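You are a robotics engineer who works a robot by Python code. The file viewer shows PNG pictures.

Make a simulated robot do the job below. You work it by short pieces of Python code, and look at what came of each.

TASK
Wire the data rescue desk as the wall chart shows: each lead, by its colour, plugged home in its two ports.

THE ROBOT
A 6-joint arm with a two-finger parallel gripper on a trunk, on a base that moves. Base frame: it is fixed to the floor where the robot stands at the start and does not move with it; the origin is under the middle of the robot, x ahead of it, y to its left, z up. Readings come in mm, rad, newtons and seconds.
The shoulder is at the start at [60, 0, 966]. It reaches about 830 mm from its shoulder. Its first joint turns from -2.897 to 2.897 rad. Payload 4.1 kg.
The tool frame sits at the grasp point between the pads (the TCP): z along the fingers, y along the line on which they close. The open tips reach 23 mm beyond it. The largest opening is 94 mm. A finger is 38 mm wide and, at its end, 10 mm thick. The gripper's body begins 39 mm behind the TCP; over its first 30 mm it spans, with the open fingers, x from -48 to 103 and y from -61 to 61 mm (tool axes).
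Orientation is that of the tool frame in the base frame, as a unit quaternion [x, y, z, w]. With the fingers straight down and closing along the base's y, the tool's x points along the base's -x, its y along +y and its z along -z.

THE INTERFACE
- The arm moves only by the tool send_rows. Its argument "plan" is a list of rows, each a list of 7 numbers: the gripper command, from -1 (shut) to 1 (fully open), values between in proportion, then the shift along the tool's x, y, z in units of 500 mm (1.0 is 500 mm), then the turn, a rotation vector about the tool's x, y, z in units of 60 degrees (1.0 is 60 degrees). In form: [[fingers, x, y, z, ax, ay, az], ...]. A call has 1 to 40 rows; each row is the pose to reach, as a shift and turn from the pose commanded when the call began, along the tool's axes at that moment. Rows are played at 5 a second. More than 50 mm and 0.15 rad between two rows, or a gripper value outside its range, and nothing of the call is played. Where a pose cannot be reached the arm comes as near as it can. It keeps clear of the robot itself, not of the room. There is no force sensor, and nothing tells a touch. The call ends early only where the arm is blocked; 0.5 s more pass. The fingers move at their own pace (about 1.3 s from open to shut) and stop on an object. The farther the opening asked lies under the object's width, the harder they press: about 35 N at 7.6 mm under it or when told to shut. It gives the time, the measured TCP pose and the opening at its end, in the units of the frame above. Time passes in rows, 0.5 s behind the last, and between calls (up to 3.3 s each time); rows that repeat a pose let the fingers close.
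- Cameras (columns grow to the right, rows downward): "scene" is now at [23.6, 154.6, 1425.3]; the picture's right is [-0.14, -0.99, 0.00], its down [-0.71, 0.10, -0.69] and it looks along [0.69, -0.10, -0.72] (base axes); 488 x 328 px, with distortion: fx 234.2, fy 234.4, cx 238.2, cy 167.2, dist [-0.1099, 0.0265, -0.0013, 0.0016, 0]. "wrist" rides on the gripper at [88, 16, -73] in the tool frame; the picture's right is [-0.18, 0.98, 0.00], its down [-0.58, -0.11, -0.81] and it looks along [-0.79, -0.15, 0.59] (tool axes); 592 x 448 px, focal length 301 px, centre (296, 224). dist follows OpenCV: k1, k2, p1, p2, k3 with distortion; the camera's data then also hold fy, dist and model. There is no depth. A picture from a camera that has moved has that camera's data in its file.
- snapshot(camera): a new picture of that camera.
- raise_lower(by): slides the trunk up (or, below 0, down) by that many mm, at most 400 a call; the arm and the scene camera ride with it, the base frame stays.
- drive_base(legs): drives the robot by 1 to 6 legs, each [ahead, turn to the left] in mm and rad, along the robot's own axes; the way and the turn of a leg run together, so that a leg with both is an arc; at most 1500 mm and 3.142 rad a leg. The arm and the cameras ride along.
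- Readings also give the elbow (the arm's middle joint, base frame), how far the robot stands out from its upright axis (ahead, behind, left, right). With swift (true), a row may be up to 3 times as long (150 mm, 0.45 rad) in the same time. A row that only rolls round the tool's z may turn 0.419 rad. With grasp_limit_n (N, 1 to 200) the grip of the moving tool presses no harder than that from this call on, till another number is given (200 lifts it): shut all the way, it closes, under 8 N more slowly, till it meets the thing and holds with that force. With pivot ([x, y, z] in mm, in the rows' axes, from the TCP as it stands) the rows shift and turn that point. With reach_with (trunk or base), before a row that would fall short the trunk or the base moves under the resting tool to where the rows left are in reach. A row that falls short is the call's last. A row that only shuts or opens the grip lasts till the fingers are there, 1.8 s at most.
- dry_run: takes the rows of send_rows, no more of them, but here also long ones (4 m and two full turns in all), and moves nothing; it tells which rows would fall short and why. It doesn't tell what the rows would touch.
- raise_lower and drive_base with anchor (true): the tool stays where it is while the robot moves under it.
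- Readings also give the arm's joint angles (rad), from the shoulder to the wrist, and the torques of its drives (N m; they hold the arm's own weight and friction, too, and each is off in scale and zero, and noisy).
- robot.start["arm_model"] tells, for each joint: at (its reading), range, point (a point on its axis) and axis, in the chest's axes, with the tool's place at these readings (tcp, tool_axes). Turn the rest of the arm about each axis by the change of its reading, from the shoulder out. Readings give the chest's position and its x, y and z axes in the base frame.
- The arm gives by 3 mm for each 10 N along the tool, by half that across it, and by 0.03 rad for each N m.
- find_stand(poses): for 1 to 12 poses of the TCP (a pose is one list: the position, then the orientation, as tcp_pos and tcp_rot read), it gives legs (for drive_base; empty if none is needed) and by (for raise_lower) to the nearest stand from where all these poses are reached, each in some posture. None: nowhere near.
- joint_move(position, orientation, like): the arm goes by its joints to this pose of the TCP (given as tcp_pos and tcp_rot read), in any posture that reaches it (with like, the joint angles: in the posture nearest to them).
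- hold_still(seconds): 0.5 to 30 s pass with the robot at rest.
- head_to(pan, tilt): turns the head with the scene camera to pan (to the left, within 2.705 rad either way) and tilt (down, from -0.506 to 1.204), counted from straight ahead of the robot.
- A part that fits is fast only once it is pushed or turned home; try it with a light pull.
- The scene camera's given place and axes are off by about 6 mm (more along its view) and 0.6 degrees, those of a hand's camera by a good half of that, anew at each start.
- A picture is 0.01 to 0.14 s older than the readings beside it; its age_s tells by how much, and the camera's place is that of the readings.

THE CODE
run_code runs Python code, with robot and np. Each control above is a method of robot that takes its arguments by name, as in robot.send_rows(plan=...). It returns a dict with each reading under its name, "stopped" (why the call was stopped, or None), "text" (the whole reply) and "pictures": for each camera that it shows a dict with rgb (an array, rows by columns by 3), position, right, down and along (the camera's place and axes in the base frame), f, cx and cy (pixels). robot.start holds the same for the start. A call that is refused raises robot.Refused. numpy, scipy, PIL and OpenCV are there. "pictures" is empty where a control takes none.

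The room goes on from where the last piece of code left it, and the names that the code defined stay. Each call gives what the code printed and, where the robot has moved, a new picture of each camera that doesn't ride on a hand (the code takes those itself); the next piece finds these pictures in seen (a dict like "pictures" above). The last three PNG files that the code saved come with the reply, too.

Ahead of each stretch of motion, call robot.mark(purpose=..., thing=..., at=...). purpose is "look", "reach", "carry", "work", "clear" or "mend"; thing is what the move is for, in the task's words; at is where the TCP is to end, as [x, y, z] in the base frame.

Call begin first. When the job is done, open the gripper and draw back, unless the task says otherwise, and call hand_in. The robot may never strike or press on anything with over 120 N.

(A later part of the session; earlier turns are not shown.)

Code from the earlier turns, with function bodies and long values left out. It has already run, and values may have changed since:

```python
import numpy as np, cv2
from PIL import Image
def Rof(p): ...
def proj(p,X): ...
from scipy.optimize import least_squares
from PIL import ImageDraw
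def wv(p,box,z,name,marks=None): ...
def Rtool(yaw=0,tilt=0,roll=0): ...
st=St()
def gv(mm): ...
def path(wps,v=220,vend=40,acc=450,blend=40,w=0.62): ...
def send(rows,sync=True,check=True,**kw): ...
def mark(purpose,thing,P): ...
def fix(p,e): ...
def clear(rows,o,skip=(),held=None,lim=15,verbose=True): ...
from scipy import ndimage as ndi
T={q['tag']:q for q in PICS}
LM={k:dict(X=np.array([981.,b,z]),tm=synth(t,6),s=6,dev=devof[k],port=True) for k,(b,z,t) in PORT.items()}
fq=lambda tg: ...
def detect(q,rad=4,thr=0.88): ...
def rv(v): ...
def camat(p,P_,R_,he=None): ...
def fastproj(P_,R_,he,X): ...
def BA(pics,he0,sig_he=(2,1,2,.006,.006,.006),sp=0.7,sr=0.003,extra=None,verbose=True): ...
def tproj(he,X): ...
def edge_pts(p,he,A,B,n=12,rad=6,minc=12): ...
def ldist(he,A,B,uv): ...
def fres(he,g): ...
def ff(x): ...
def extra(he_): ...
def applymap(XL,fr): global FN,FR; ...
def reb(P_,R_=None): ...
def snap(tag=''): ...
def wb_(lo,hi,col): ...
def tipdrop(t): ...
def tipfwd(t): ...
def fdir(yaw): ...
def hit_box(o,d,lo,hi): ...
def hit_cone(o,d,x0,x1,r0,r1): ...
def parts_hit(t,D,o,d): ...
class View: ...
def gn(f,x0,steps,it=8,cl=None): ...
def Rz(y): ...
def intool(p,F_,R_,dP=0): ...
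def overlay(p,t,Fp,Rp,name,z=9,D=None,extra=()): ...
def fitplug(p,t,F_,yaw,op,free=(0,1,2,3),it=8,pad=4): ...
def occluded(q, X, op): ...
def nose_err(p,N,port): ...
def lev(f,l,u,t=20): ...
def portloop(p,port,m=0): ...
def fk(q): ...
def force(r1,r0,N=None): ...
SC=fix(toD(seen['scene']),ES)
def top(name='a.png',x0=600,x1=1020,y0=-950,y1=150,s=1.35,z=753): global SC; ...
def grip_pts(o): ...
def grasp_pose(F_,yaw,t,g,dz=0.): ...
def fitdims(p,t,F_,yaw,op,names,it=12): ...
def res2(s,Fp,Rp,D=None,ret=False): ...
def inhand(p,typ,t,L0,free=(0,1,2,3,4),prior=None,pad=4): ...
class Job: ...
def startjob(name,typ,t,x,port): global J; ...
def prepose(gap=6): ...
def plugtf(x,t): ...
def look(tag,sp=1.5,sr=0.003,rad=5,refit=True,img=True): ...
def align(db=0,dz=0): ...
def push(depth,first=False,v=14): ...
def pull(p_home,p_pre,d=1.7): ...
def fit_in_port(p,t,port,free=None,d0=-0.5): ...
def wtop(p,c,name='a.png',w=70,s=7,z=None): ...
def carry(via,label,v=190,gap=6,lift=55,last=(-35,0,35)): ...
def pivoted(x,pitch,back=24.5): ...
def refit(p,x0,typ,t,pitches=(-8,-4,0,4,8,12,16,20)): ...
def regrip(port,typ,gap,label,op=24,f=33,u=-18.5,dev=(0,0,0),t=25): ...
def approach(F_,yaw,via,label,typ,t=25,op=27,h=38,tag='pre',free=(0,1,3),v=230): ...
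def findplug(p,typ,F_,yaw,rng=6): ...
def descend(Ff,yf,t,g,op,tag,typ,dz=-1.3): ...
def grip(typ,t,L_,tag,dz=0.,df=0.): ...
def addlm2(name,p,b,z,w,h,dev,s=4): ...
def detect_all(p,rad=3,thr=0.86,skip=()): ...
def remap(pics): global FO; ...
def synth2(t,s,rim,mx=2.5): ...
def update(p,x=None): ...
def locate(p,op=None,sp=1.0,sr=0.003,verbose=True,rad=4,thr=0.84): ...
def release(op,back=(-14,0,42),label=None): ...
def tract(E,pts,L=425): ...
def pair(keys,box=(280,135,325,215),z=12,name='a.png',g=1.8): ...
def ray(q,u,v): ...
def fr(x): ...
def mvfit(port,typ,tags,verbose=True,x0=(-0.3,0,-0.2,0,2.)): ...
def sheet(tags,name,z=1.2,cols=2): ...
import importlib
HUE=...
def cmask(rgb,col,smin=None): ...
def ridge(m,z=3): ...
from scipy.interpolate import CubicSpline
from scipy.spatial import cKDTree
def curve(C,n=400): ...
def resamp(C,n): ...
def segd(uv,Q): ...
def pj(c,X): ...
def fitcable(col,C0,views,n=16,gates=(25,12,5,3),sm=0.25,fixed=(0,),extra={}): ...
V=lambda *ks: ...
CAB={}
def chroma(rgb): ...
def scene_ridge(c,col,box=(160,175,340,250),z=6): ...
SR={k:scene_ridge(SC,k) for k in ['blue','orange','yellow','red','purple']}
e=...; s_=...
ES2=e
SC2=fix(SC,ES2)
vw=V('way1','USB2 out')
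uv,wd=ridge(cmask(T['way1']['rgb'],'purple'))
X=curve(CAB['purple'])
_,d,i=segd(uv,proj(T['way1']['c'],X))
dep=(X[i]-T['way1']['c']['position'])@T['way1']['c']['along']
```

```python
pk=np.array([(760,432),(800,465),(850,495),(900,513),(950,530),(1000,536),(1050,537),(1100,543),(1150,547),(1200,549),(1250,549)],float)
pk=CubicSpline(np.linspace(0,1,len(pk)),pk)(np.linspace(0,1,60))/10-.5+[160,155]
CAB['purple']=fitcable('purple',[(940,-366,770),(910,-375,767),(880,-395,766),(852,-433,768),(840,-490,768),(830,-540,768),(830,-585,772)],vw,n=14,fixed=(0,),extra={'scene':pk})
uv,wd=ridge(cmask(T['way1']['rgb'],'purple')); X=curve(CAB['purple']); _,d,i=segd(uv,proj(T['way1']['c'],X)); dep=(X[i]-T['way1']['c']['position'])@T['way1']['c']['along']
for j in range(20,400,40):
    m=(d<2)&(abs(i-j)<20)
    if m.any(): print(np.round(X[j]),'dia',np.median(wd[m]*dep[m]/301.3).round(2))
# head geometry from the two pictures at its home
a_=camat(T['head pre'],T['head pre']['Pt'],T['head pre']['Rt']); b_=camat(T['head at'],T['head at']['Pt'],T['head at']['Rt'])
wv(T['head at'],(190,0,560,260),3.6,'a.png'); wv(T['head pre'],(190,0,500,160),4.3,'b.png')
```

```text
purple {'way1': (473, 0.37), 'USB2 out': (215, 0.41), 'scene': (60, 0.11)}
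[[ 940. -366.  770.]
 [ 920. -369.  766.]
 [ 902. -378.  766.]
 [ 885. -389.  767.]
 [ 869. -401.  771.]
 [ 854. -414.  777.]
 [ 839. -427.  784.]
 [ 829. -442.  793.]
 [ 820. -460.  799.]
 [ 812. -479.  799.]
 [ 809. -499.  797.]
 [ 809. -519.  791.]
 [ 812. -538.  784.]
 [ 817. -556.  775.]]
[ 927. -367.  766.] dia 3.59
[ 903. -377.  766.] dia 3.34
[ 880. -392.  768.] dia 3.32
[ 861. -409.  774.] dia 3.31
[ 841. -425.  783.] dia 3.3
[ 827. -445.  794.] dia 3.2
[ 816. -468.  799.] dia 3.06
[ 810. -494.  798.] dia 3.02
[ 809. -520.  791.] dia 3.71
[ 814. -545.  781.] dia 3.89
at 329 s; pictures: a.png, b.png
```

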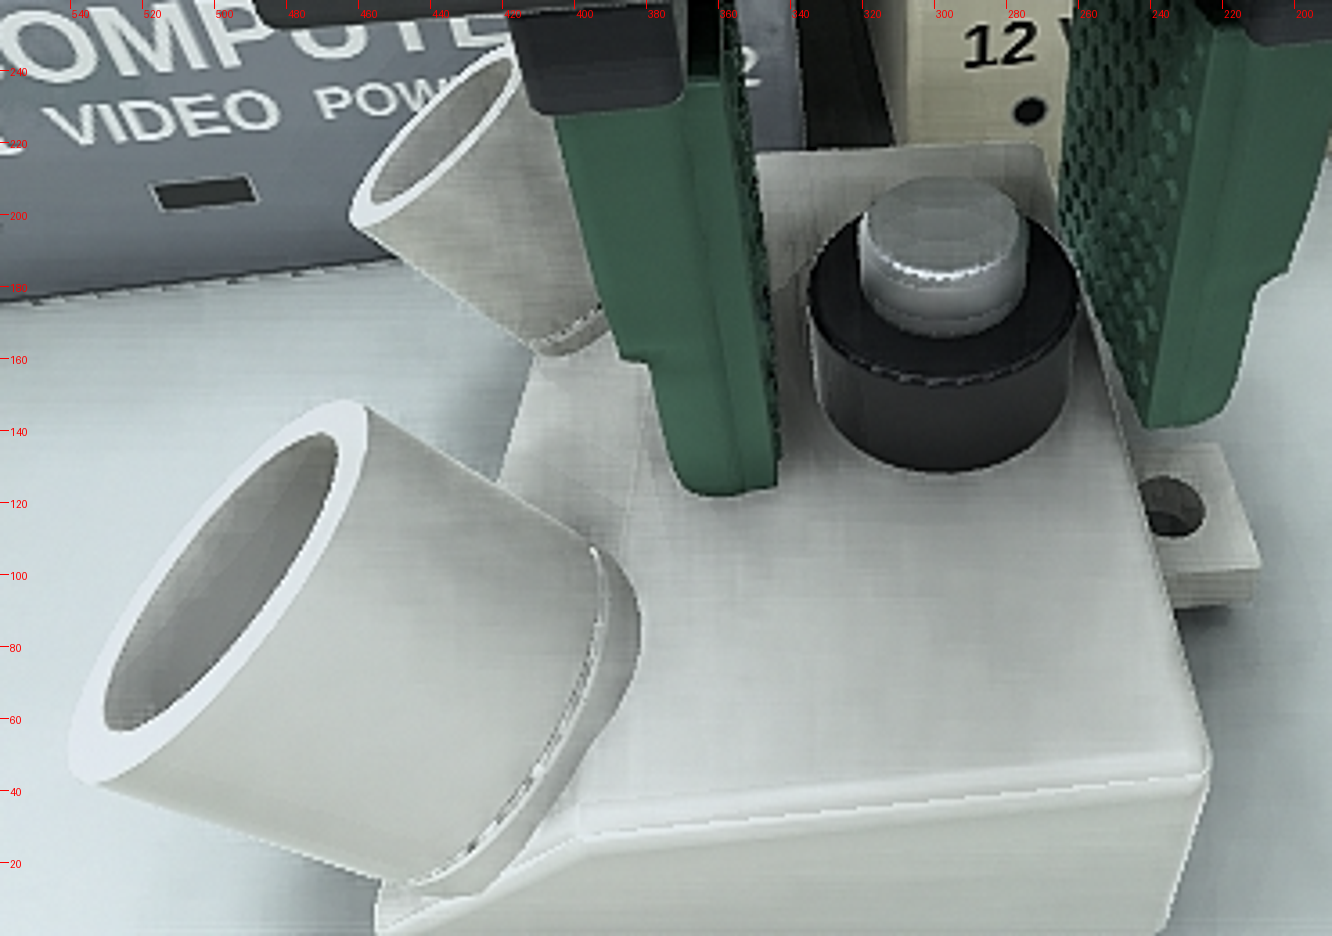

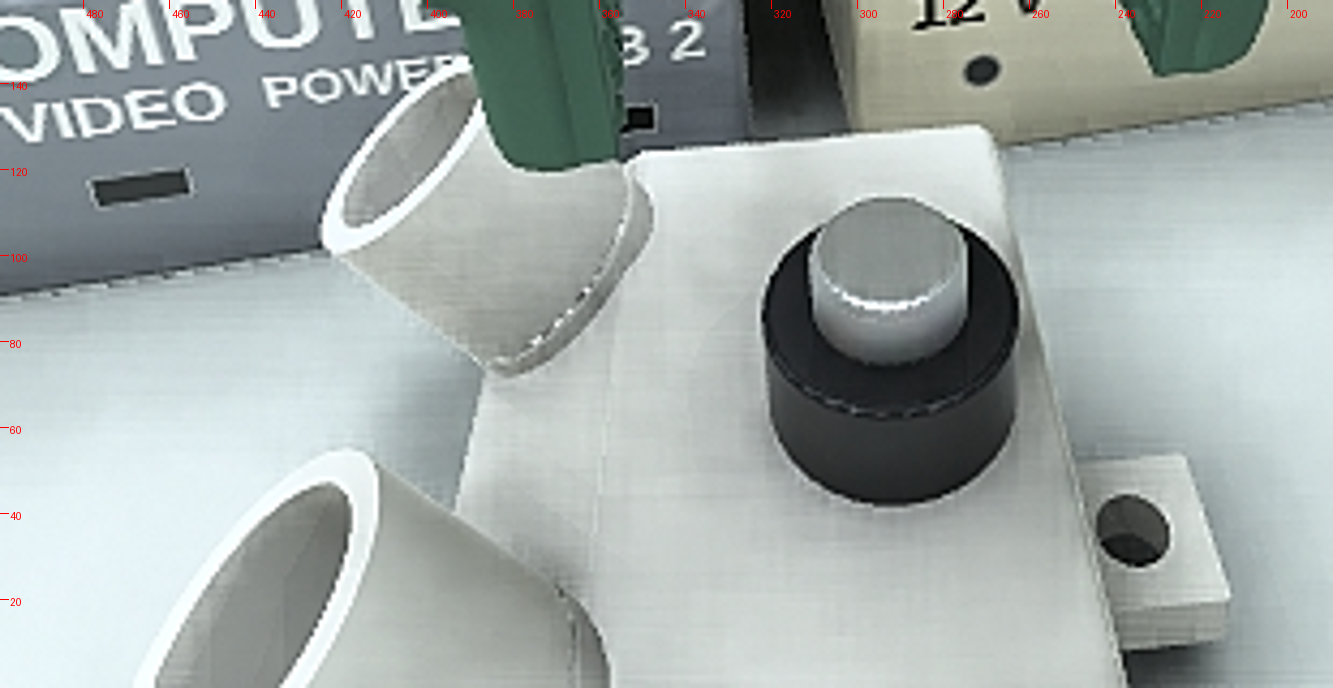

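```python
X=np.array([[812,41,778.]]); cand=[]
for k,p_ in T.items():
    if 'c' not in p_: continue
    c=p_['c']; d=X[0]-c['position']
    if d@c['along']<30: continue
    u,v=proj(c,X)[0]
    if 0<u<592 and 0<v<448 and not (v>265 and 80<u<520): cand.append((k,round(u),round(v),round(np.linalg.norm(d)),round(np.degrees(np.arcsin(-d[2]/np.linalg.norm(d))))))
print(cand)
ims=[]
for k,u,v,d,el in sorted(cand,key=lambda x:x[3])[:8]:
    w_=int(301*75/d*1.2); im=Image.fromarray(T[k]['rgb']).crop((u-w_,v-w_//2,u+w_,v+w_)).rotate(180).resize((640,480),Image.BICUBIC); ImageDraw.Draw(im).text((5,5),k,fill=(255,0,0)); ims.append(im)
W=Image.new('RGB',(1280,480*((len(ims)+1)//2)))
for i,im in enumerate(ims): W.paste(im,((i%2)*640,(i//2)*480))
W.save('a.png')
```

```text
[('whiteL pre', 326, 229, 357, 14), ('pinkL pre', 316, 231, 421, 9), ('pinkL at', 327, 259, 418, 4), ('pinkL grip', 327, 259, 418, 4), ('blackL pre', 277, 230, 292, 15), ('redL pre', 200, 216, 285, 13), ('redL at', 196, 259, 285, 5), ('redL grip', 195, 259, 284, 5), ('blueL pre', 268, 258, 784, 5), ('yellowL pre', 124, 242, 278, 17)]
at 329 s; pictures: a.png
```

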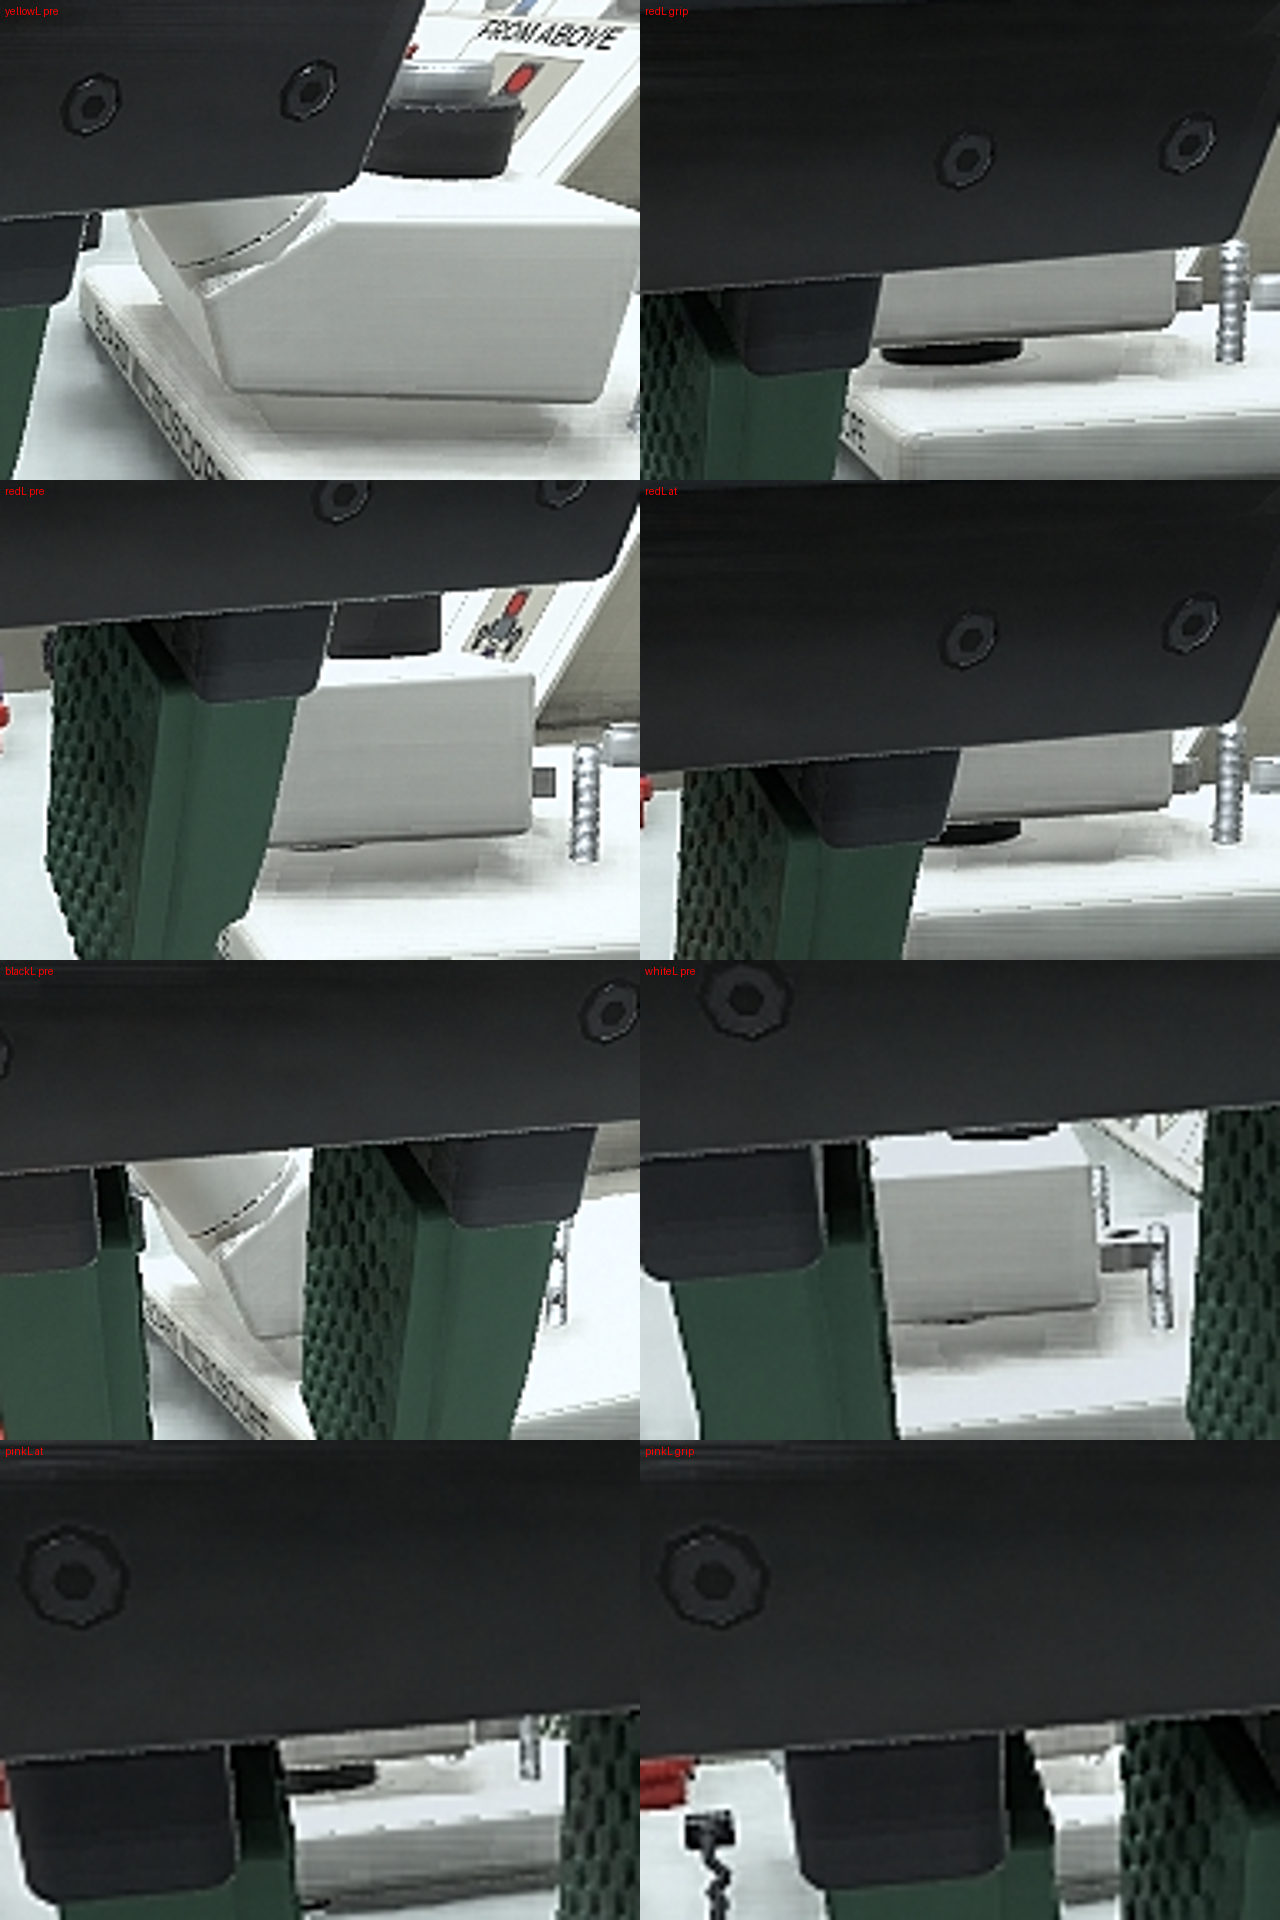

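```python
def headmodel(dense=False):
    L=[]; prof=[(-17.5,758.5),(-17.5,793),(33,793),(52,777),(50,758.5),(-17.5,758.5)]
    for a in (-46,46): L.append(np.array([(a,b,z) for b,z in prof]))
    for b,z in prof[:-1]: L.append(np.array([(-46,b,z),(46,b,z)]))
    th=np.linspace(0,2*np.pi,33); ax=np.array([0,.707,.707]); e1=np.array([1,0,0.]); e2=np.cross(ax,e1)
    for a in (-30,30):
        for s_ in (0,34): L.append(np.array([a,44,787])+ax*s_+16*(np.outer(np.cos(th),e1)+np.outer(np.sin(th),e2)))
    for z in (793,810): L.append(np.c_[15*np.cos(th),15*np.sin(th),z+0*th])
    L.append(np.c_[17*np.cos(th),17.5+17*np.sin(th),749.6+0*th])
    L.append(np.array([(-10,-17,772),(-10,-34,772),(10,-34,772),(10,-17,772)]))
    return L
def ovl(c,L,C,yaw,dz=0,box=(0,0,592,448),z=2,name='a.png'):
    im=Image.fromarray(c['rgb']).crop(box); im=im.resize((int(im.width*z),int(im.height*z)),Image.BICUBIC); d=ImageDraw.Draw(im)
    for l in L:
        X=l@Rz(yaw).T+[C[0],C[1],dz]; uv=(proj(c,X)-box[:2]+.5)*z; d.line([tuple(x) for x in uv],fill=(255,0,255))
    im.rotate(180).save(name)
ovl(b_,headmodel(),(893.7,-401.5),0,box=(150,0,592,300),z=3,name='a.png')
ovl(T['redL grip']['c'],headmodel(),(829,41),90,dz=22,box=(100,200,300,320),z=6,name='b.png')
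```

```text
at 329 s; pictures: a.png, b.png
```

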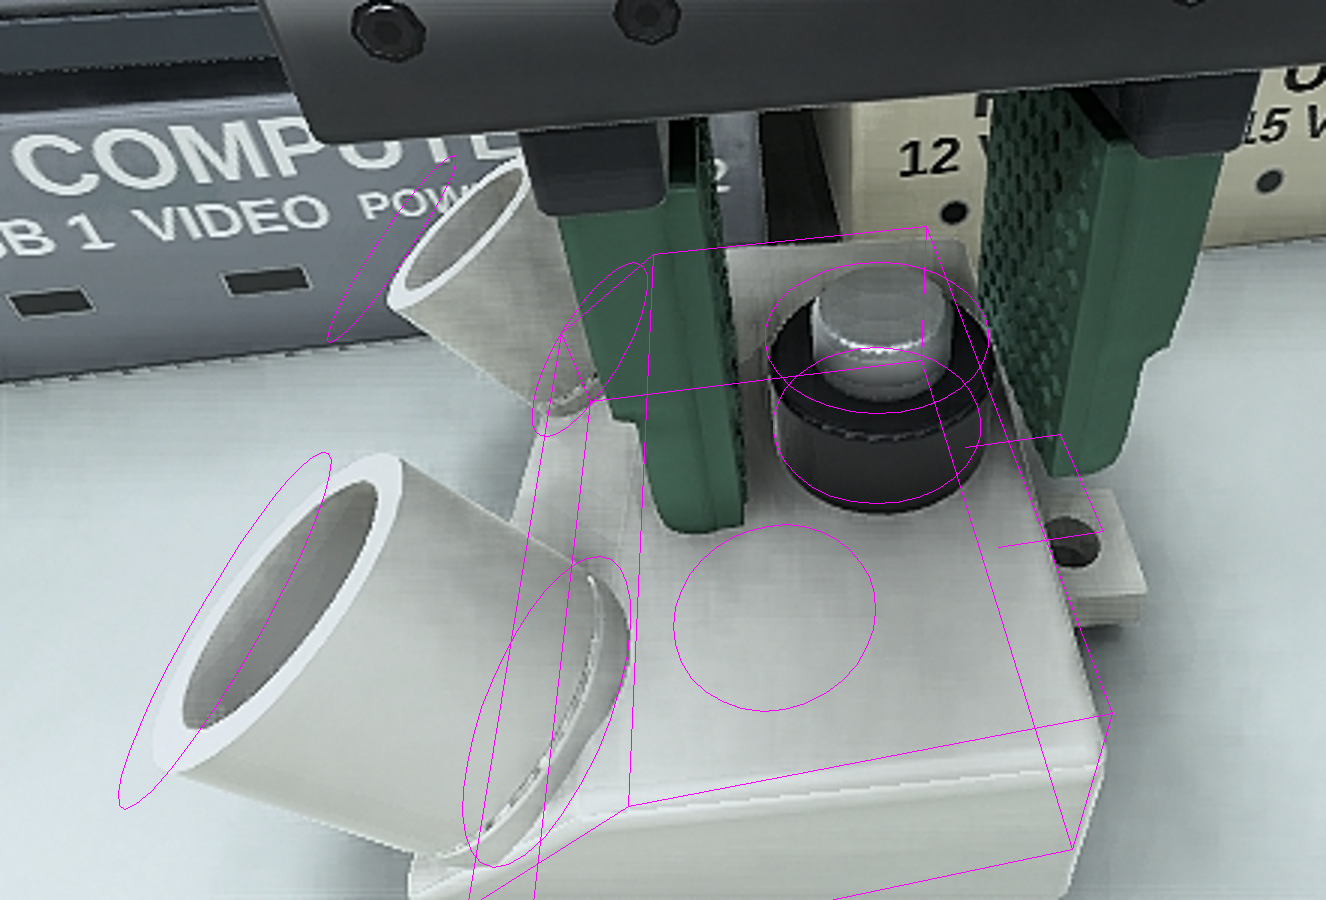

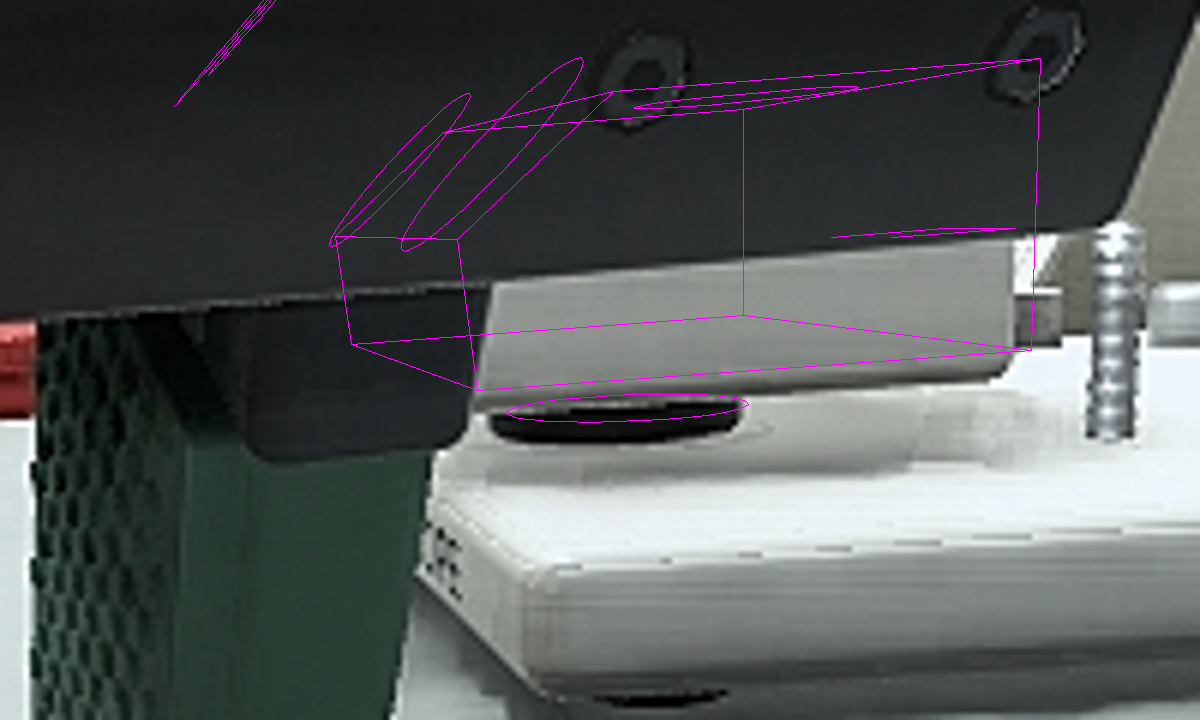

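```python
def tri2(uv1,uv2):
    A=[];B=[]
    for c,uv in ((a_,uv1),(b_,uv2)):
        d=Rof(c)@np.array([(uv[0]-296)/301.3,(uv[1]-224)/301.3,1]); d/=np.linalg.norm(d); M=np.eye(3)-np.outer(d,d); A.append(M); B.append(M@c['position'])
    return np.linalg.solve(sum(A),sum(B))
def onzz(c,uv,z):
    d=Rof(c)@np.array([(uv[0]-296)/301.3,(uv[1]-224)/301.3,1]); return c['position']+d*(z-c['position'][2])/d[2]
print('far right top',tri2((270,129),(271.5,218.5))); print('far slope end',tri2((387,72),(411,162))); print('far eye low-left',tri2((424,103),(462,199)))
print('near eye top',tri2((420,54.5),(463,148))); print('tab far right',tri2((223.5,53),(221,136))); print('tab near right',tri2((213.5,19.5),(209.5,102.5)))
print('collar front bottom',tri2((292,42),(297,128.5)),'collar front top',tri2((293,63),(298,153.5)),'stud front',tri2((293,88),(298,182)))
for z in (790,792): print(z,'near right',onzz(b_,(225,48),z),'far right',onzz(b_,(271.5,218.5),z),'near slope start',onzz(b_,(401,32),z))
```

```text
far right top [ 950.66 -429.14  779.94]
far slope end [ 920.82 -348.31  776.25]
far eye low-left [ 922.09 -331.5   802.73]
near eye top [ 884.08 -342.23  809.4 ]
tab far right [ 905.25 -448.15  753.03]
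tab near right [ 879.84 -442.66  760.9 ]
collar front bottom [ 895.46 -402.41  769.33] collar front top [ 892.97 -401.68  789.69] stud front [ 899.34 -403.    800.53]
790 near right [ 845.21 -417.05  790.  ] far right [ 937.46 -425.14  790.  ] near slope start [ 850.42 -362.26  790.  ]
792 near right [ 844.4  -416.43  792.  ] far right [ 934.82 -424.36  792.  ] near slope start [ 849.5  -362.72  792.  ]
at 329 s; pictures: none, as the robot has not moved
```

```python
HC=np.array([892.5,-401.5]); HY=-5.0
def under(la,lb):
    """height of the head's underside over local points (inf where none)"""
    z=np.full(la.shape,np.inf)
    z=np.where((abs(la)<46+1.7)&(lb>-19.5-1.7)&(lb<50+1.7),758.5,z)
    z=np.where((abs(la)<10+1.7)&(lb>-37)&(lb<0),np.minimum(z,764),z)
    e=(abs(abs(la)-30)<15+1.7)&(lb>=50)&(lb<75)
    z=np.where(e,np.minimum(z,775+(lb-52)+1.41*(15-np.sqrt(np.maximum(15**2-(abs(la)-30)**2,0)))),z)
    return z
CX={k:curve(v,200) for k,v in CAB.items()}
def evalh(C,psi):
    R_=Rz(psi)[:2,:2]; Dd=C+R_@[0,17.5]; out={}
    for k,X in CX.items():
        l=(X[:,:2]-C)@R_; pen=np.maximum(X[:,2]+1.7-under(l[:,0],l[:,1]),0)
        out[k]=(round(float(np.linalg.norm(X[:,:2]-Dd,axis=1).min()),1),round(float(pen.max()),1))
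    D0_=HC+Rz(HY)[:2,:2]@[0,17.5]
    return out,np.linalg.norm(Dd-D0_),np.linalg.norm(C-HC),Dd
best=[]
for psi in (-15,-5,4,12):
    bb=[]
    for a in range(850,886,2):
        for b in range(-420,-370,2):
            o,dD,dC,Dd=evalh(np.array([a,b],float),psi)
            dm=min(o[k][0] for k in ('purple','yellow','red'))
            if dm>=22 and max(dD,dC)<=38: bb.append((o['blue'][1]+o['orange'][1],a,b,psi,round(dD),round(dC),np.round(Dd),o))
    bb.sort(key=lambda x:x[0])
    for x in bb[:3]: print(x)
im=Image.new('RGB',(1000,900),(235,235,235)); d=ImageDraw.Draw(im); s_=4; mp=lambda X:[((-250-x[1])*s_,(985-x[0])*s_) for x in X]
for k,X in CX.items():
    d.line(mp(X),fill=k if k!='yellow' else 'gold',width=12)
    for x in CAB[k]: d.text(mp([x])[0],'%d'%x[2],fill='black')
def drawh(C,psi,col):
    for l in headmodel(): d.line(mp(l@Rz(psi).T+[C[0],C[1],0]),fill=col,width=1)
drawh(HC,HY,'gray'); drawh((872,-392),10,'black'); im.save('a.png')
```

```text
(67.2, 856, -396, -15, 34, 37, array([ 861., -379.]), {'blue': (43.0, 40.2), 'orange': (50.0, 27.0), 'yellow': (38.9, 7.1), 'red': (48.0, 0.0), 'purple': (22.6, 23.0)})
(70.7, 856, -394, -15, 34, 37, array([ 861., -377.]), {'blue': (41.2, 42.5), 'orange': (48.3, 28.2), 'yellow': (40.7, 7.1), 'red': (46.1, 0.0), 'purple': (24.2, 21.9)})
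(72.0, 858, -394, -15, 32, 35, array([ 863., -377.]), {'blue': (42.1, 42.5), 'orange': (49.5, 29.5), 'yellow': (41.5, 7.1), 'red': (46.6, 0.0), 'purple': (22.9, 21.9)})
(51.2, 856, -398, -5, 37, 37, array([ 858., -381.]), {'blue': (43.1, 31.6), 'orange': (49.3, 19.6), 'yellow': (36.3, 7.1), 'red': (48.6, 0.0), 'purple': (23.4, 22.6)})
(51.2, 858, -398, -5, 35, 35, array([ 860., -381.]), {'blue': (43.9, 31.6), 'orange': (50.5, 19.6), 'yellow': (37.1, 7.1), 'red': (49.2, 0.0), 'purple': (22.1, 22.2)})
(54.900000000000006, 856, -396, -5, 37, 37, array([ 858., -379.]), {'blue': (41.3, 34.1), 'orange': (47.7, 20.8), 'yellow': (38.2, 7.1), 'red': (46.7, 0.0), 'purple': (24.9, 21.4)})
(19.0, 858, -400, 4, 37, 35, array([ 857., -383.]), {'blue': (44.6, 6.5), 'orange': (50.4, 12.5), 'yellow': (34.2, 7.1), 'red': (50.3, 0.0), 'purple': (22.3, 24.4)})
(35.8, 860, -398, 4, 35, 33, array([ 859., -381.]), {'blue': (43.6, 21.0), 'orange': (50.1, 14.8), 'yellow': (36.9, 7.1), 'red': (49.0, 0.0), 'purple': (22.6, 23.5)})
(37.2, 858, -398, 4, 37, 35, array([ 857., -381.]), {'blue': (42.7, 22.4), 'orange': (48.8, 14.8), 'yellow': (36.1, 7.1), 'red': (48.4, 0.0), 'purple': (23.8, 23.1)})
(8.1, 860, -400, 12, 38, 33, array([ 856., -383.]), {'blue': (44.7, 0.0), 'orange': (50.4, 8.1), 'yellow': (33.7, 7.1), 'red': (50.4, 0.0), 'purple': (22.3, 26.3)})
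(11.7, 862, -398, 12, 36, 31, array([ 858., -381.]), {'blue': (43.7, 2.5), 'orange': (50.1, 9.2), 'yellow': (36.4, 7.1), 'red': (49.2, 0.0), 'purple': (22.6, 25.3)})
(15.7, 864, -396, 12, 34, 29, array([ 860., -379.]), {'blue': (42.8, 5.5), 'orange': (49.7, 10.2), 'yellow': (39.0, 7.1), 'red': (47.8, 0.0), 'purple': (22.9, 24.4)})
at 329 s; pictures: a.png
```

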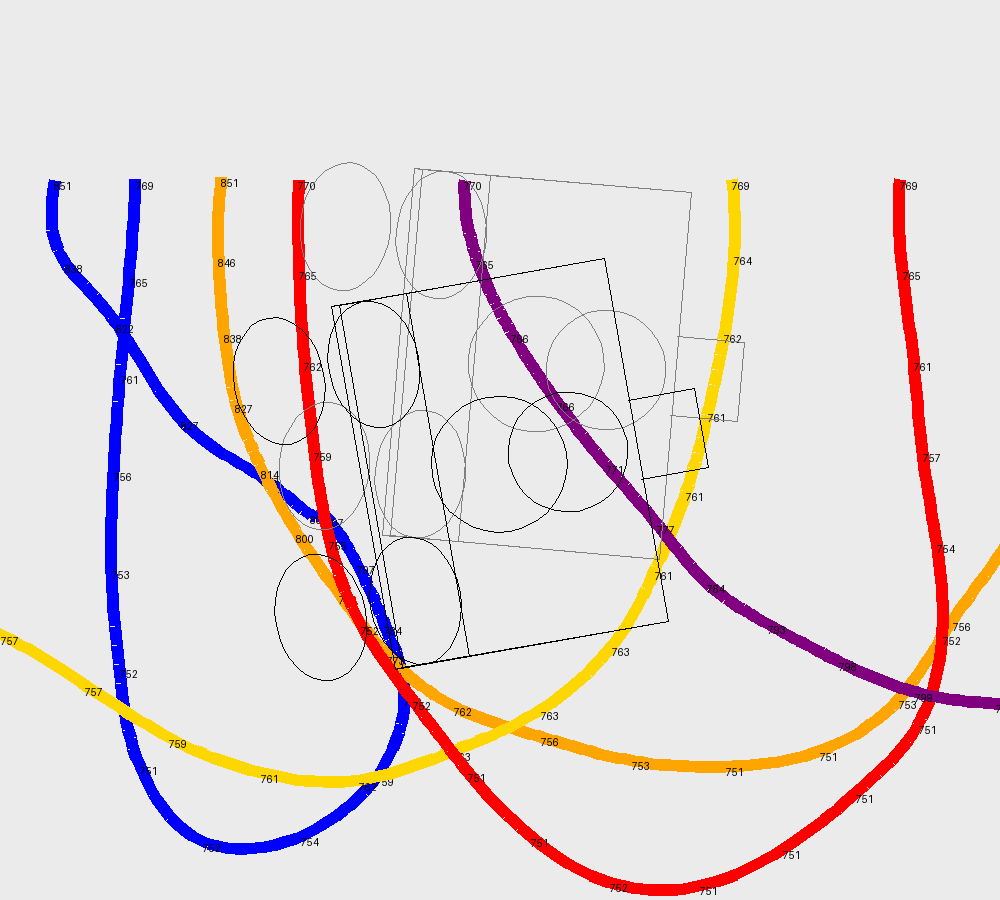

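```python
rows=path([((822,-60,900),Rtool(75,0),gv(40)),((828,38,878),Rtool(90,0),gv(40))],v=260,vend=40,blend=60)
clear(rows,40); r=send(rows)
p=snap('head2 pre'); ovl(p['c'],headmodel(),(828.5,41),85,dz=17,box=(150,0,592,300),z=3,name='a.png')
top('b.png',700,1000,-1020,-300,2.0)
```

```text
near: {('fing', 'head'): (10.0, 16)}
t 332.7 rows 16 meas [829.97  38.85 878.4 ] err [1.97 0.85 0.4 ] ytr [89.9  -0.04  0.25] rot err [-0.04  0.25 -0.1 ] open 39.6
at 333 s; pictures: scene, a.png, b.png
```

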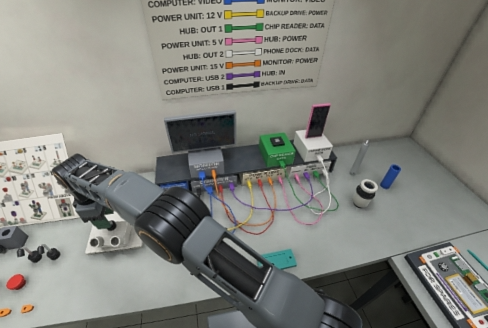

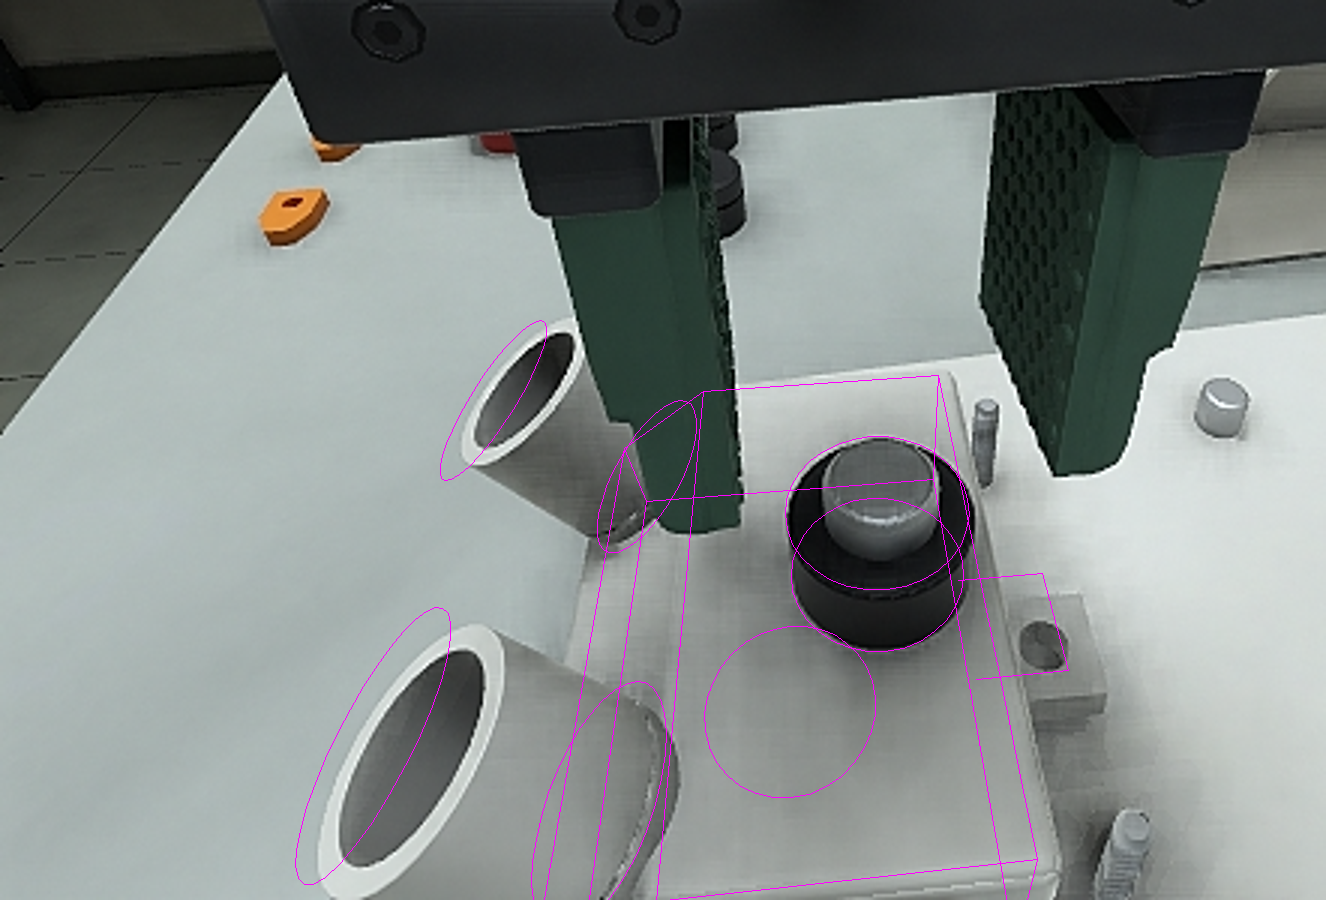

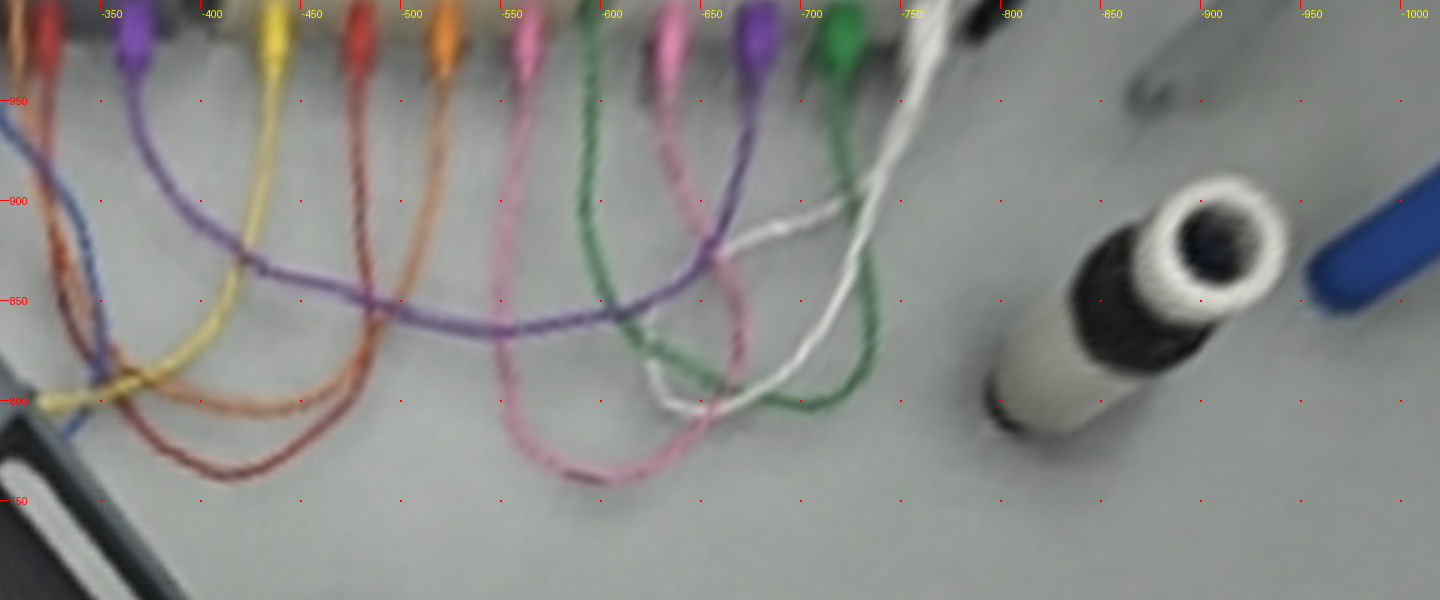

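```python
SCF=dict(SC)
Image.fromarray(SC['rgb']).crop((215,125,365,230)).resize((1500,1050),Image.BICUBIC).save('b.png')
r0=st.r
r=send(path([((828.5,41,855),Rtool(90,0),gv(40)),((828.5,41,838.9),Rtool(90,0),gv(40))],v=90,vend=15,blend=10)); print(force(r,r0))
p=snap('head2 at'); ovl(p['c'],headmodel(),(828.5,41),85,dz=17,box=(150,0,592,300),z=3,name='a.png')
```

```text
t 333.5 rows 3 meas [829.71  41.16 840.9 ] err [1.21 0.16 2.  ] ytr [89.74 -0.04  0.25] rot err [-0.04  0.25 -0.26] open 39.5
[ 0.26  0.29 -1.22]
at 334 s; pictures: scene, b.png, a.png
```

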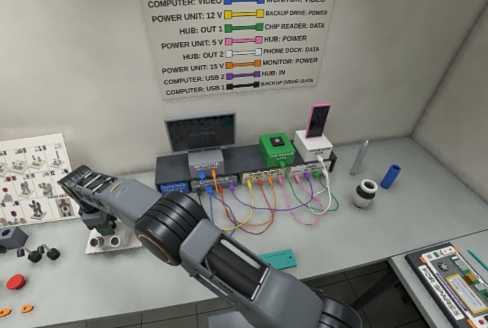

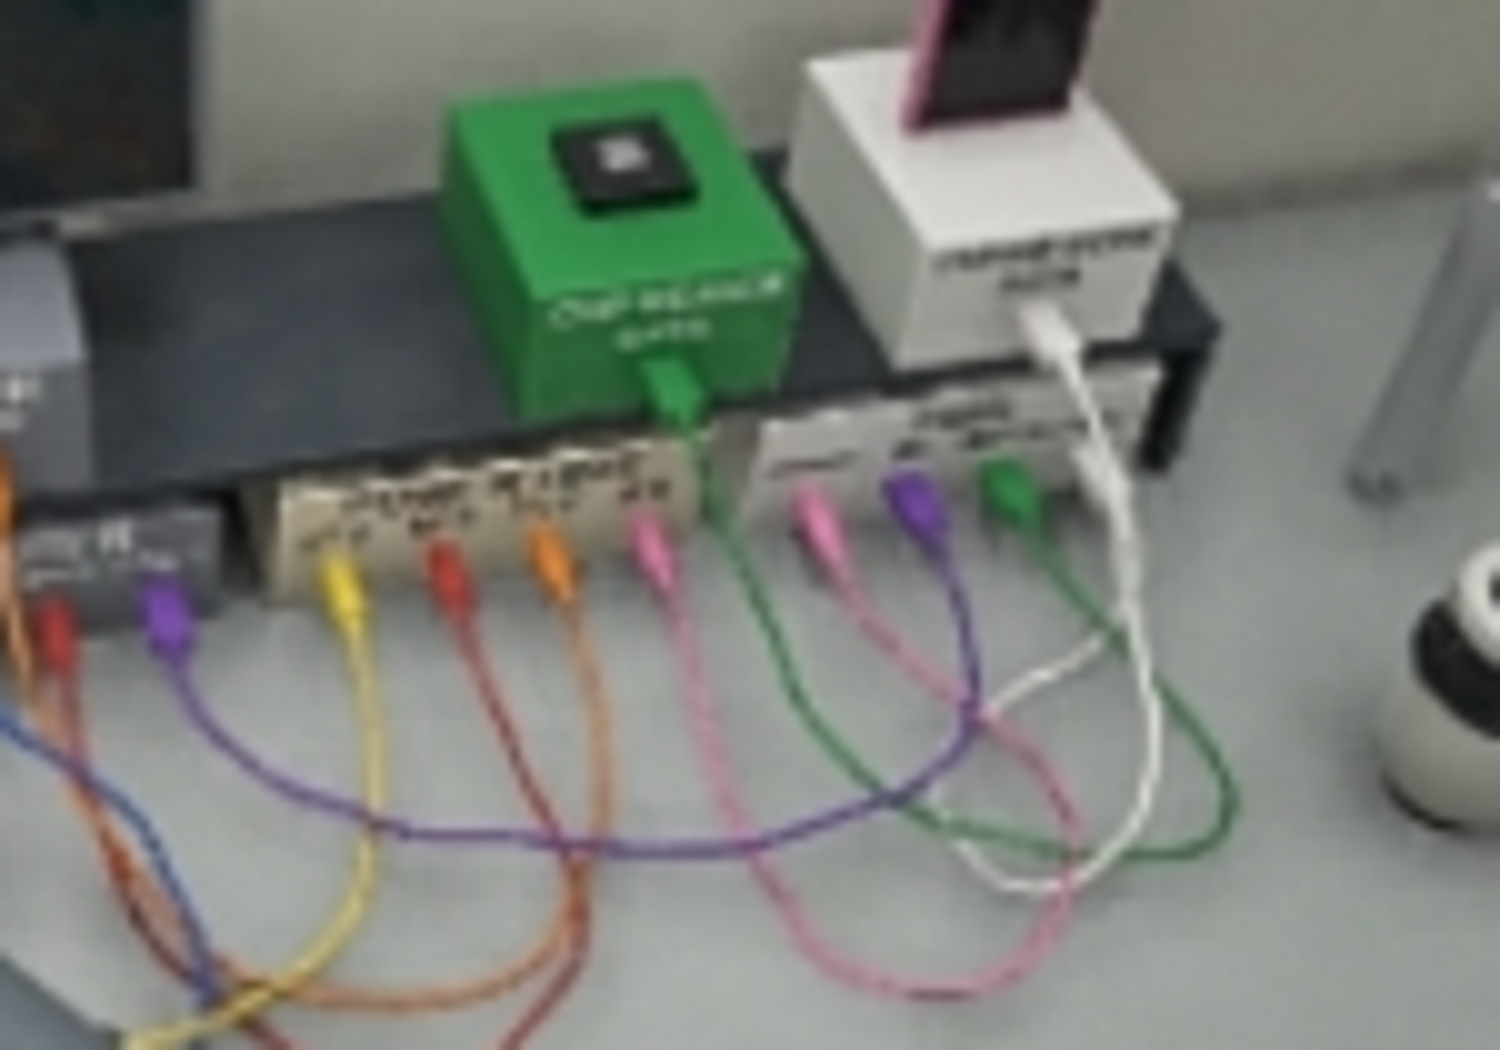

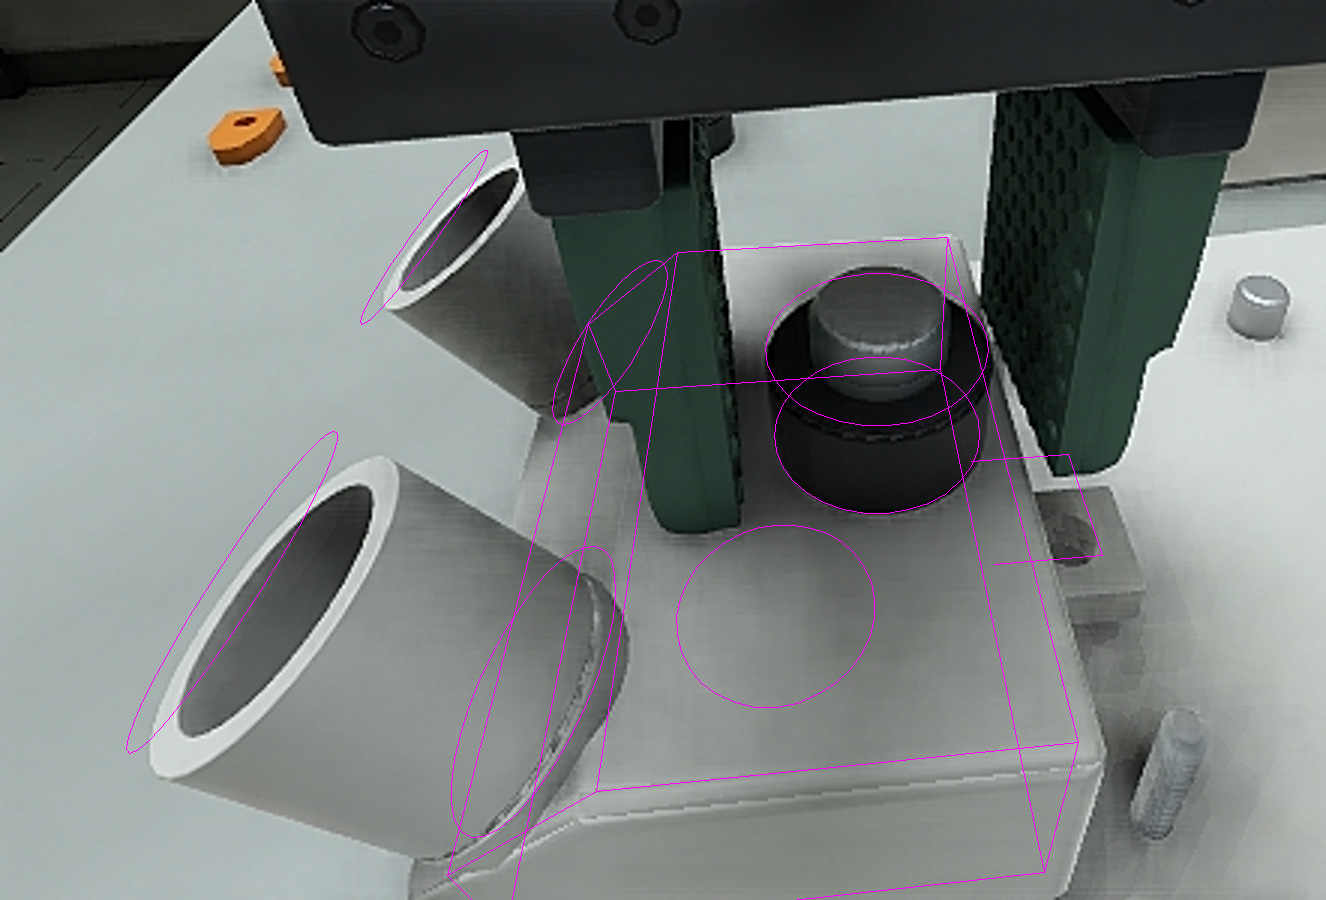

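```python
r=send([(st.P,st.R,-1.0)]); pg=snap('head2 grip'); rg=r
assert 26<r['opening']<32
HF=np.array([866.5,-398,819.7]); RF=Rtool(16,0)
heldH=(np.vstack([np.vstack([np.linspace(l[i],l[i+1],4) for i in range(len(l)-1)]) for l in headmodel()])@Rz(-5).T-[0,0,819.7])@Rtool(0,0)
rows=path([((828.5,41,905),Rtool(90,0),-1),((800,-150,928),Rtool(58,0),-1),((818,-330,928),Rtool(22,0),-1),((861,-395,912),RF,-1),((861,-395,858),RF,-1)],v=200,vend=30,blend=45)
c=clear(rows,30,skip=('head','wbase','pegs'),held=heldH,lim=25)
mark('carry','microscope head back to its place',HF)
r=send(rows); rh=r; p=snap('head2 hover'); locate(p,sp=3,rad=5); wv(p,(0,0,592,300),2.4,'a.png'); top('b.png',700,1000,-620,-220,3)
```

```text
t 334.3 rows 1 meas [829.83  41.22 840.8 ] err [1.33 0.22 1.9 ] ytr [89.74 -0.07  0.09] rot err [-0.07  0.09 -0.26] open 29.5
near: {('held', 'table'): (24.6, 1)}
t 338.1 rows 17 meas [ 861.33 -395.76  858.6 ] err [ 0.33 -0.76  0.6 ] ytr [16.12 -0.4  -0.12] rot err [-0.22  0.35  0.11] open 29.4
located head2 hover 15 rms 0.07 dev [ 0.22 -1.11  0.95] [-0.39  0.2   0.23]
at 338 s; pictures: scene, a.png, b.png
```

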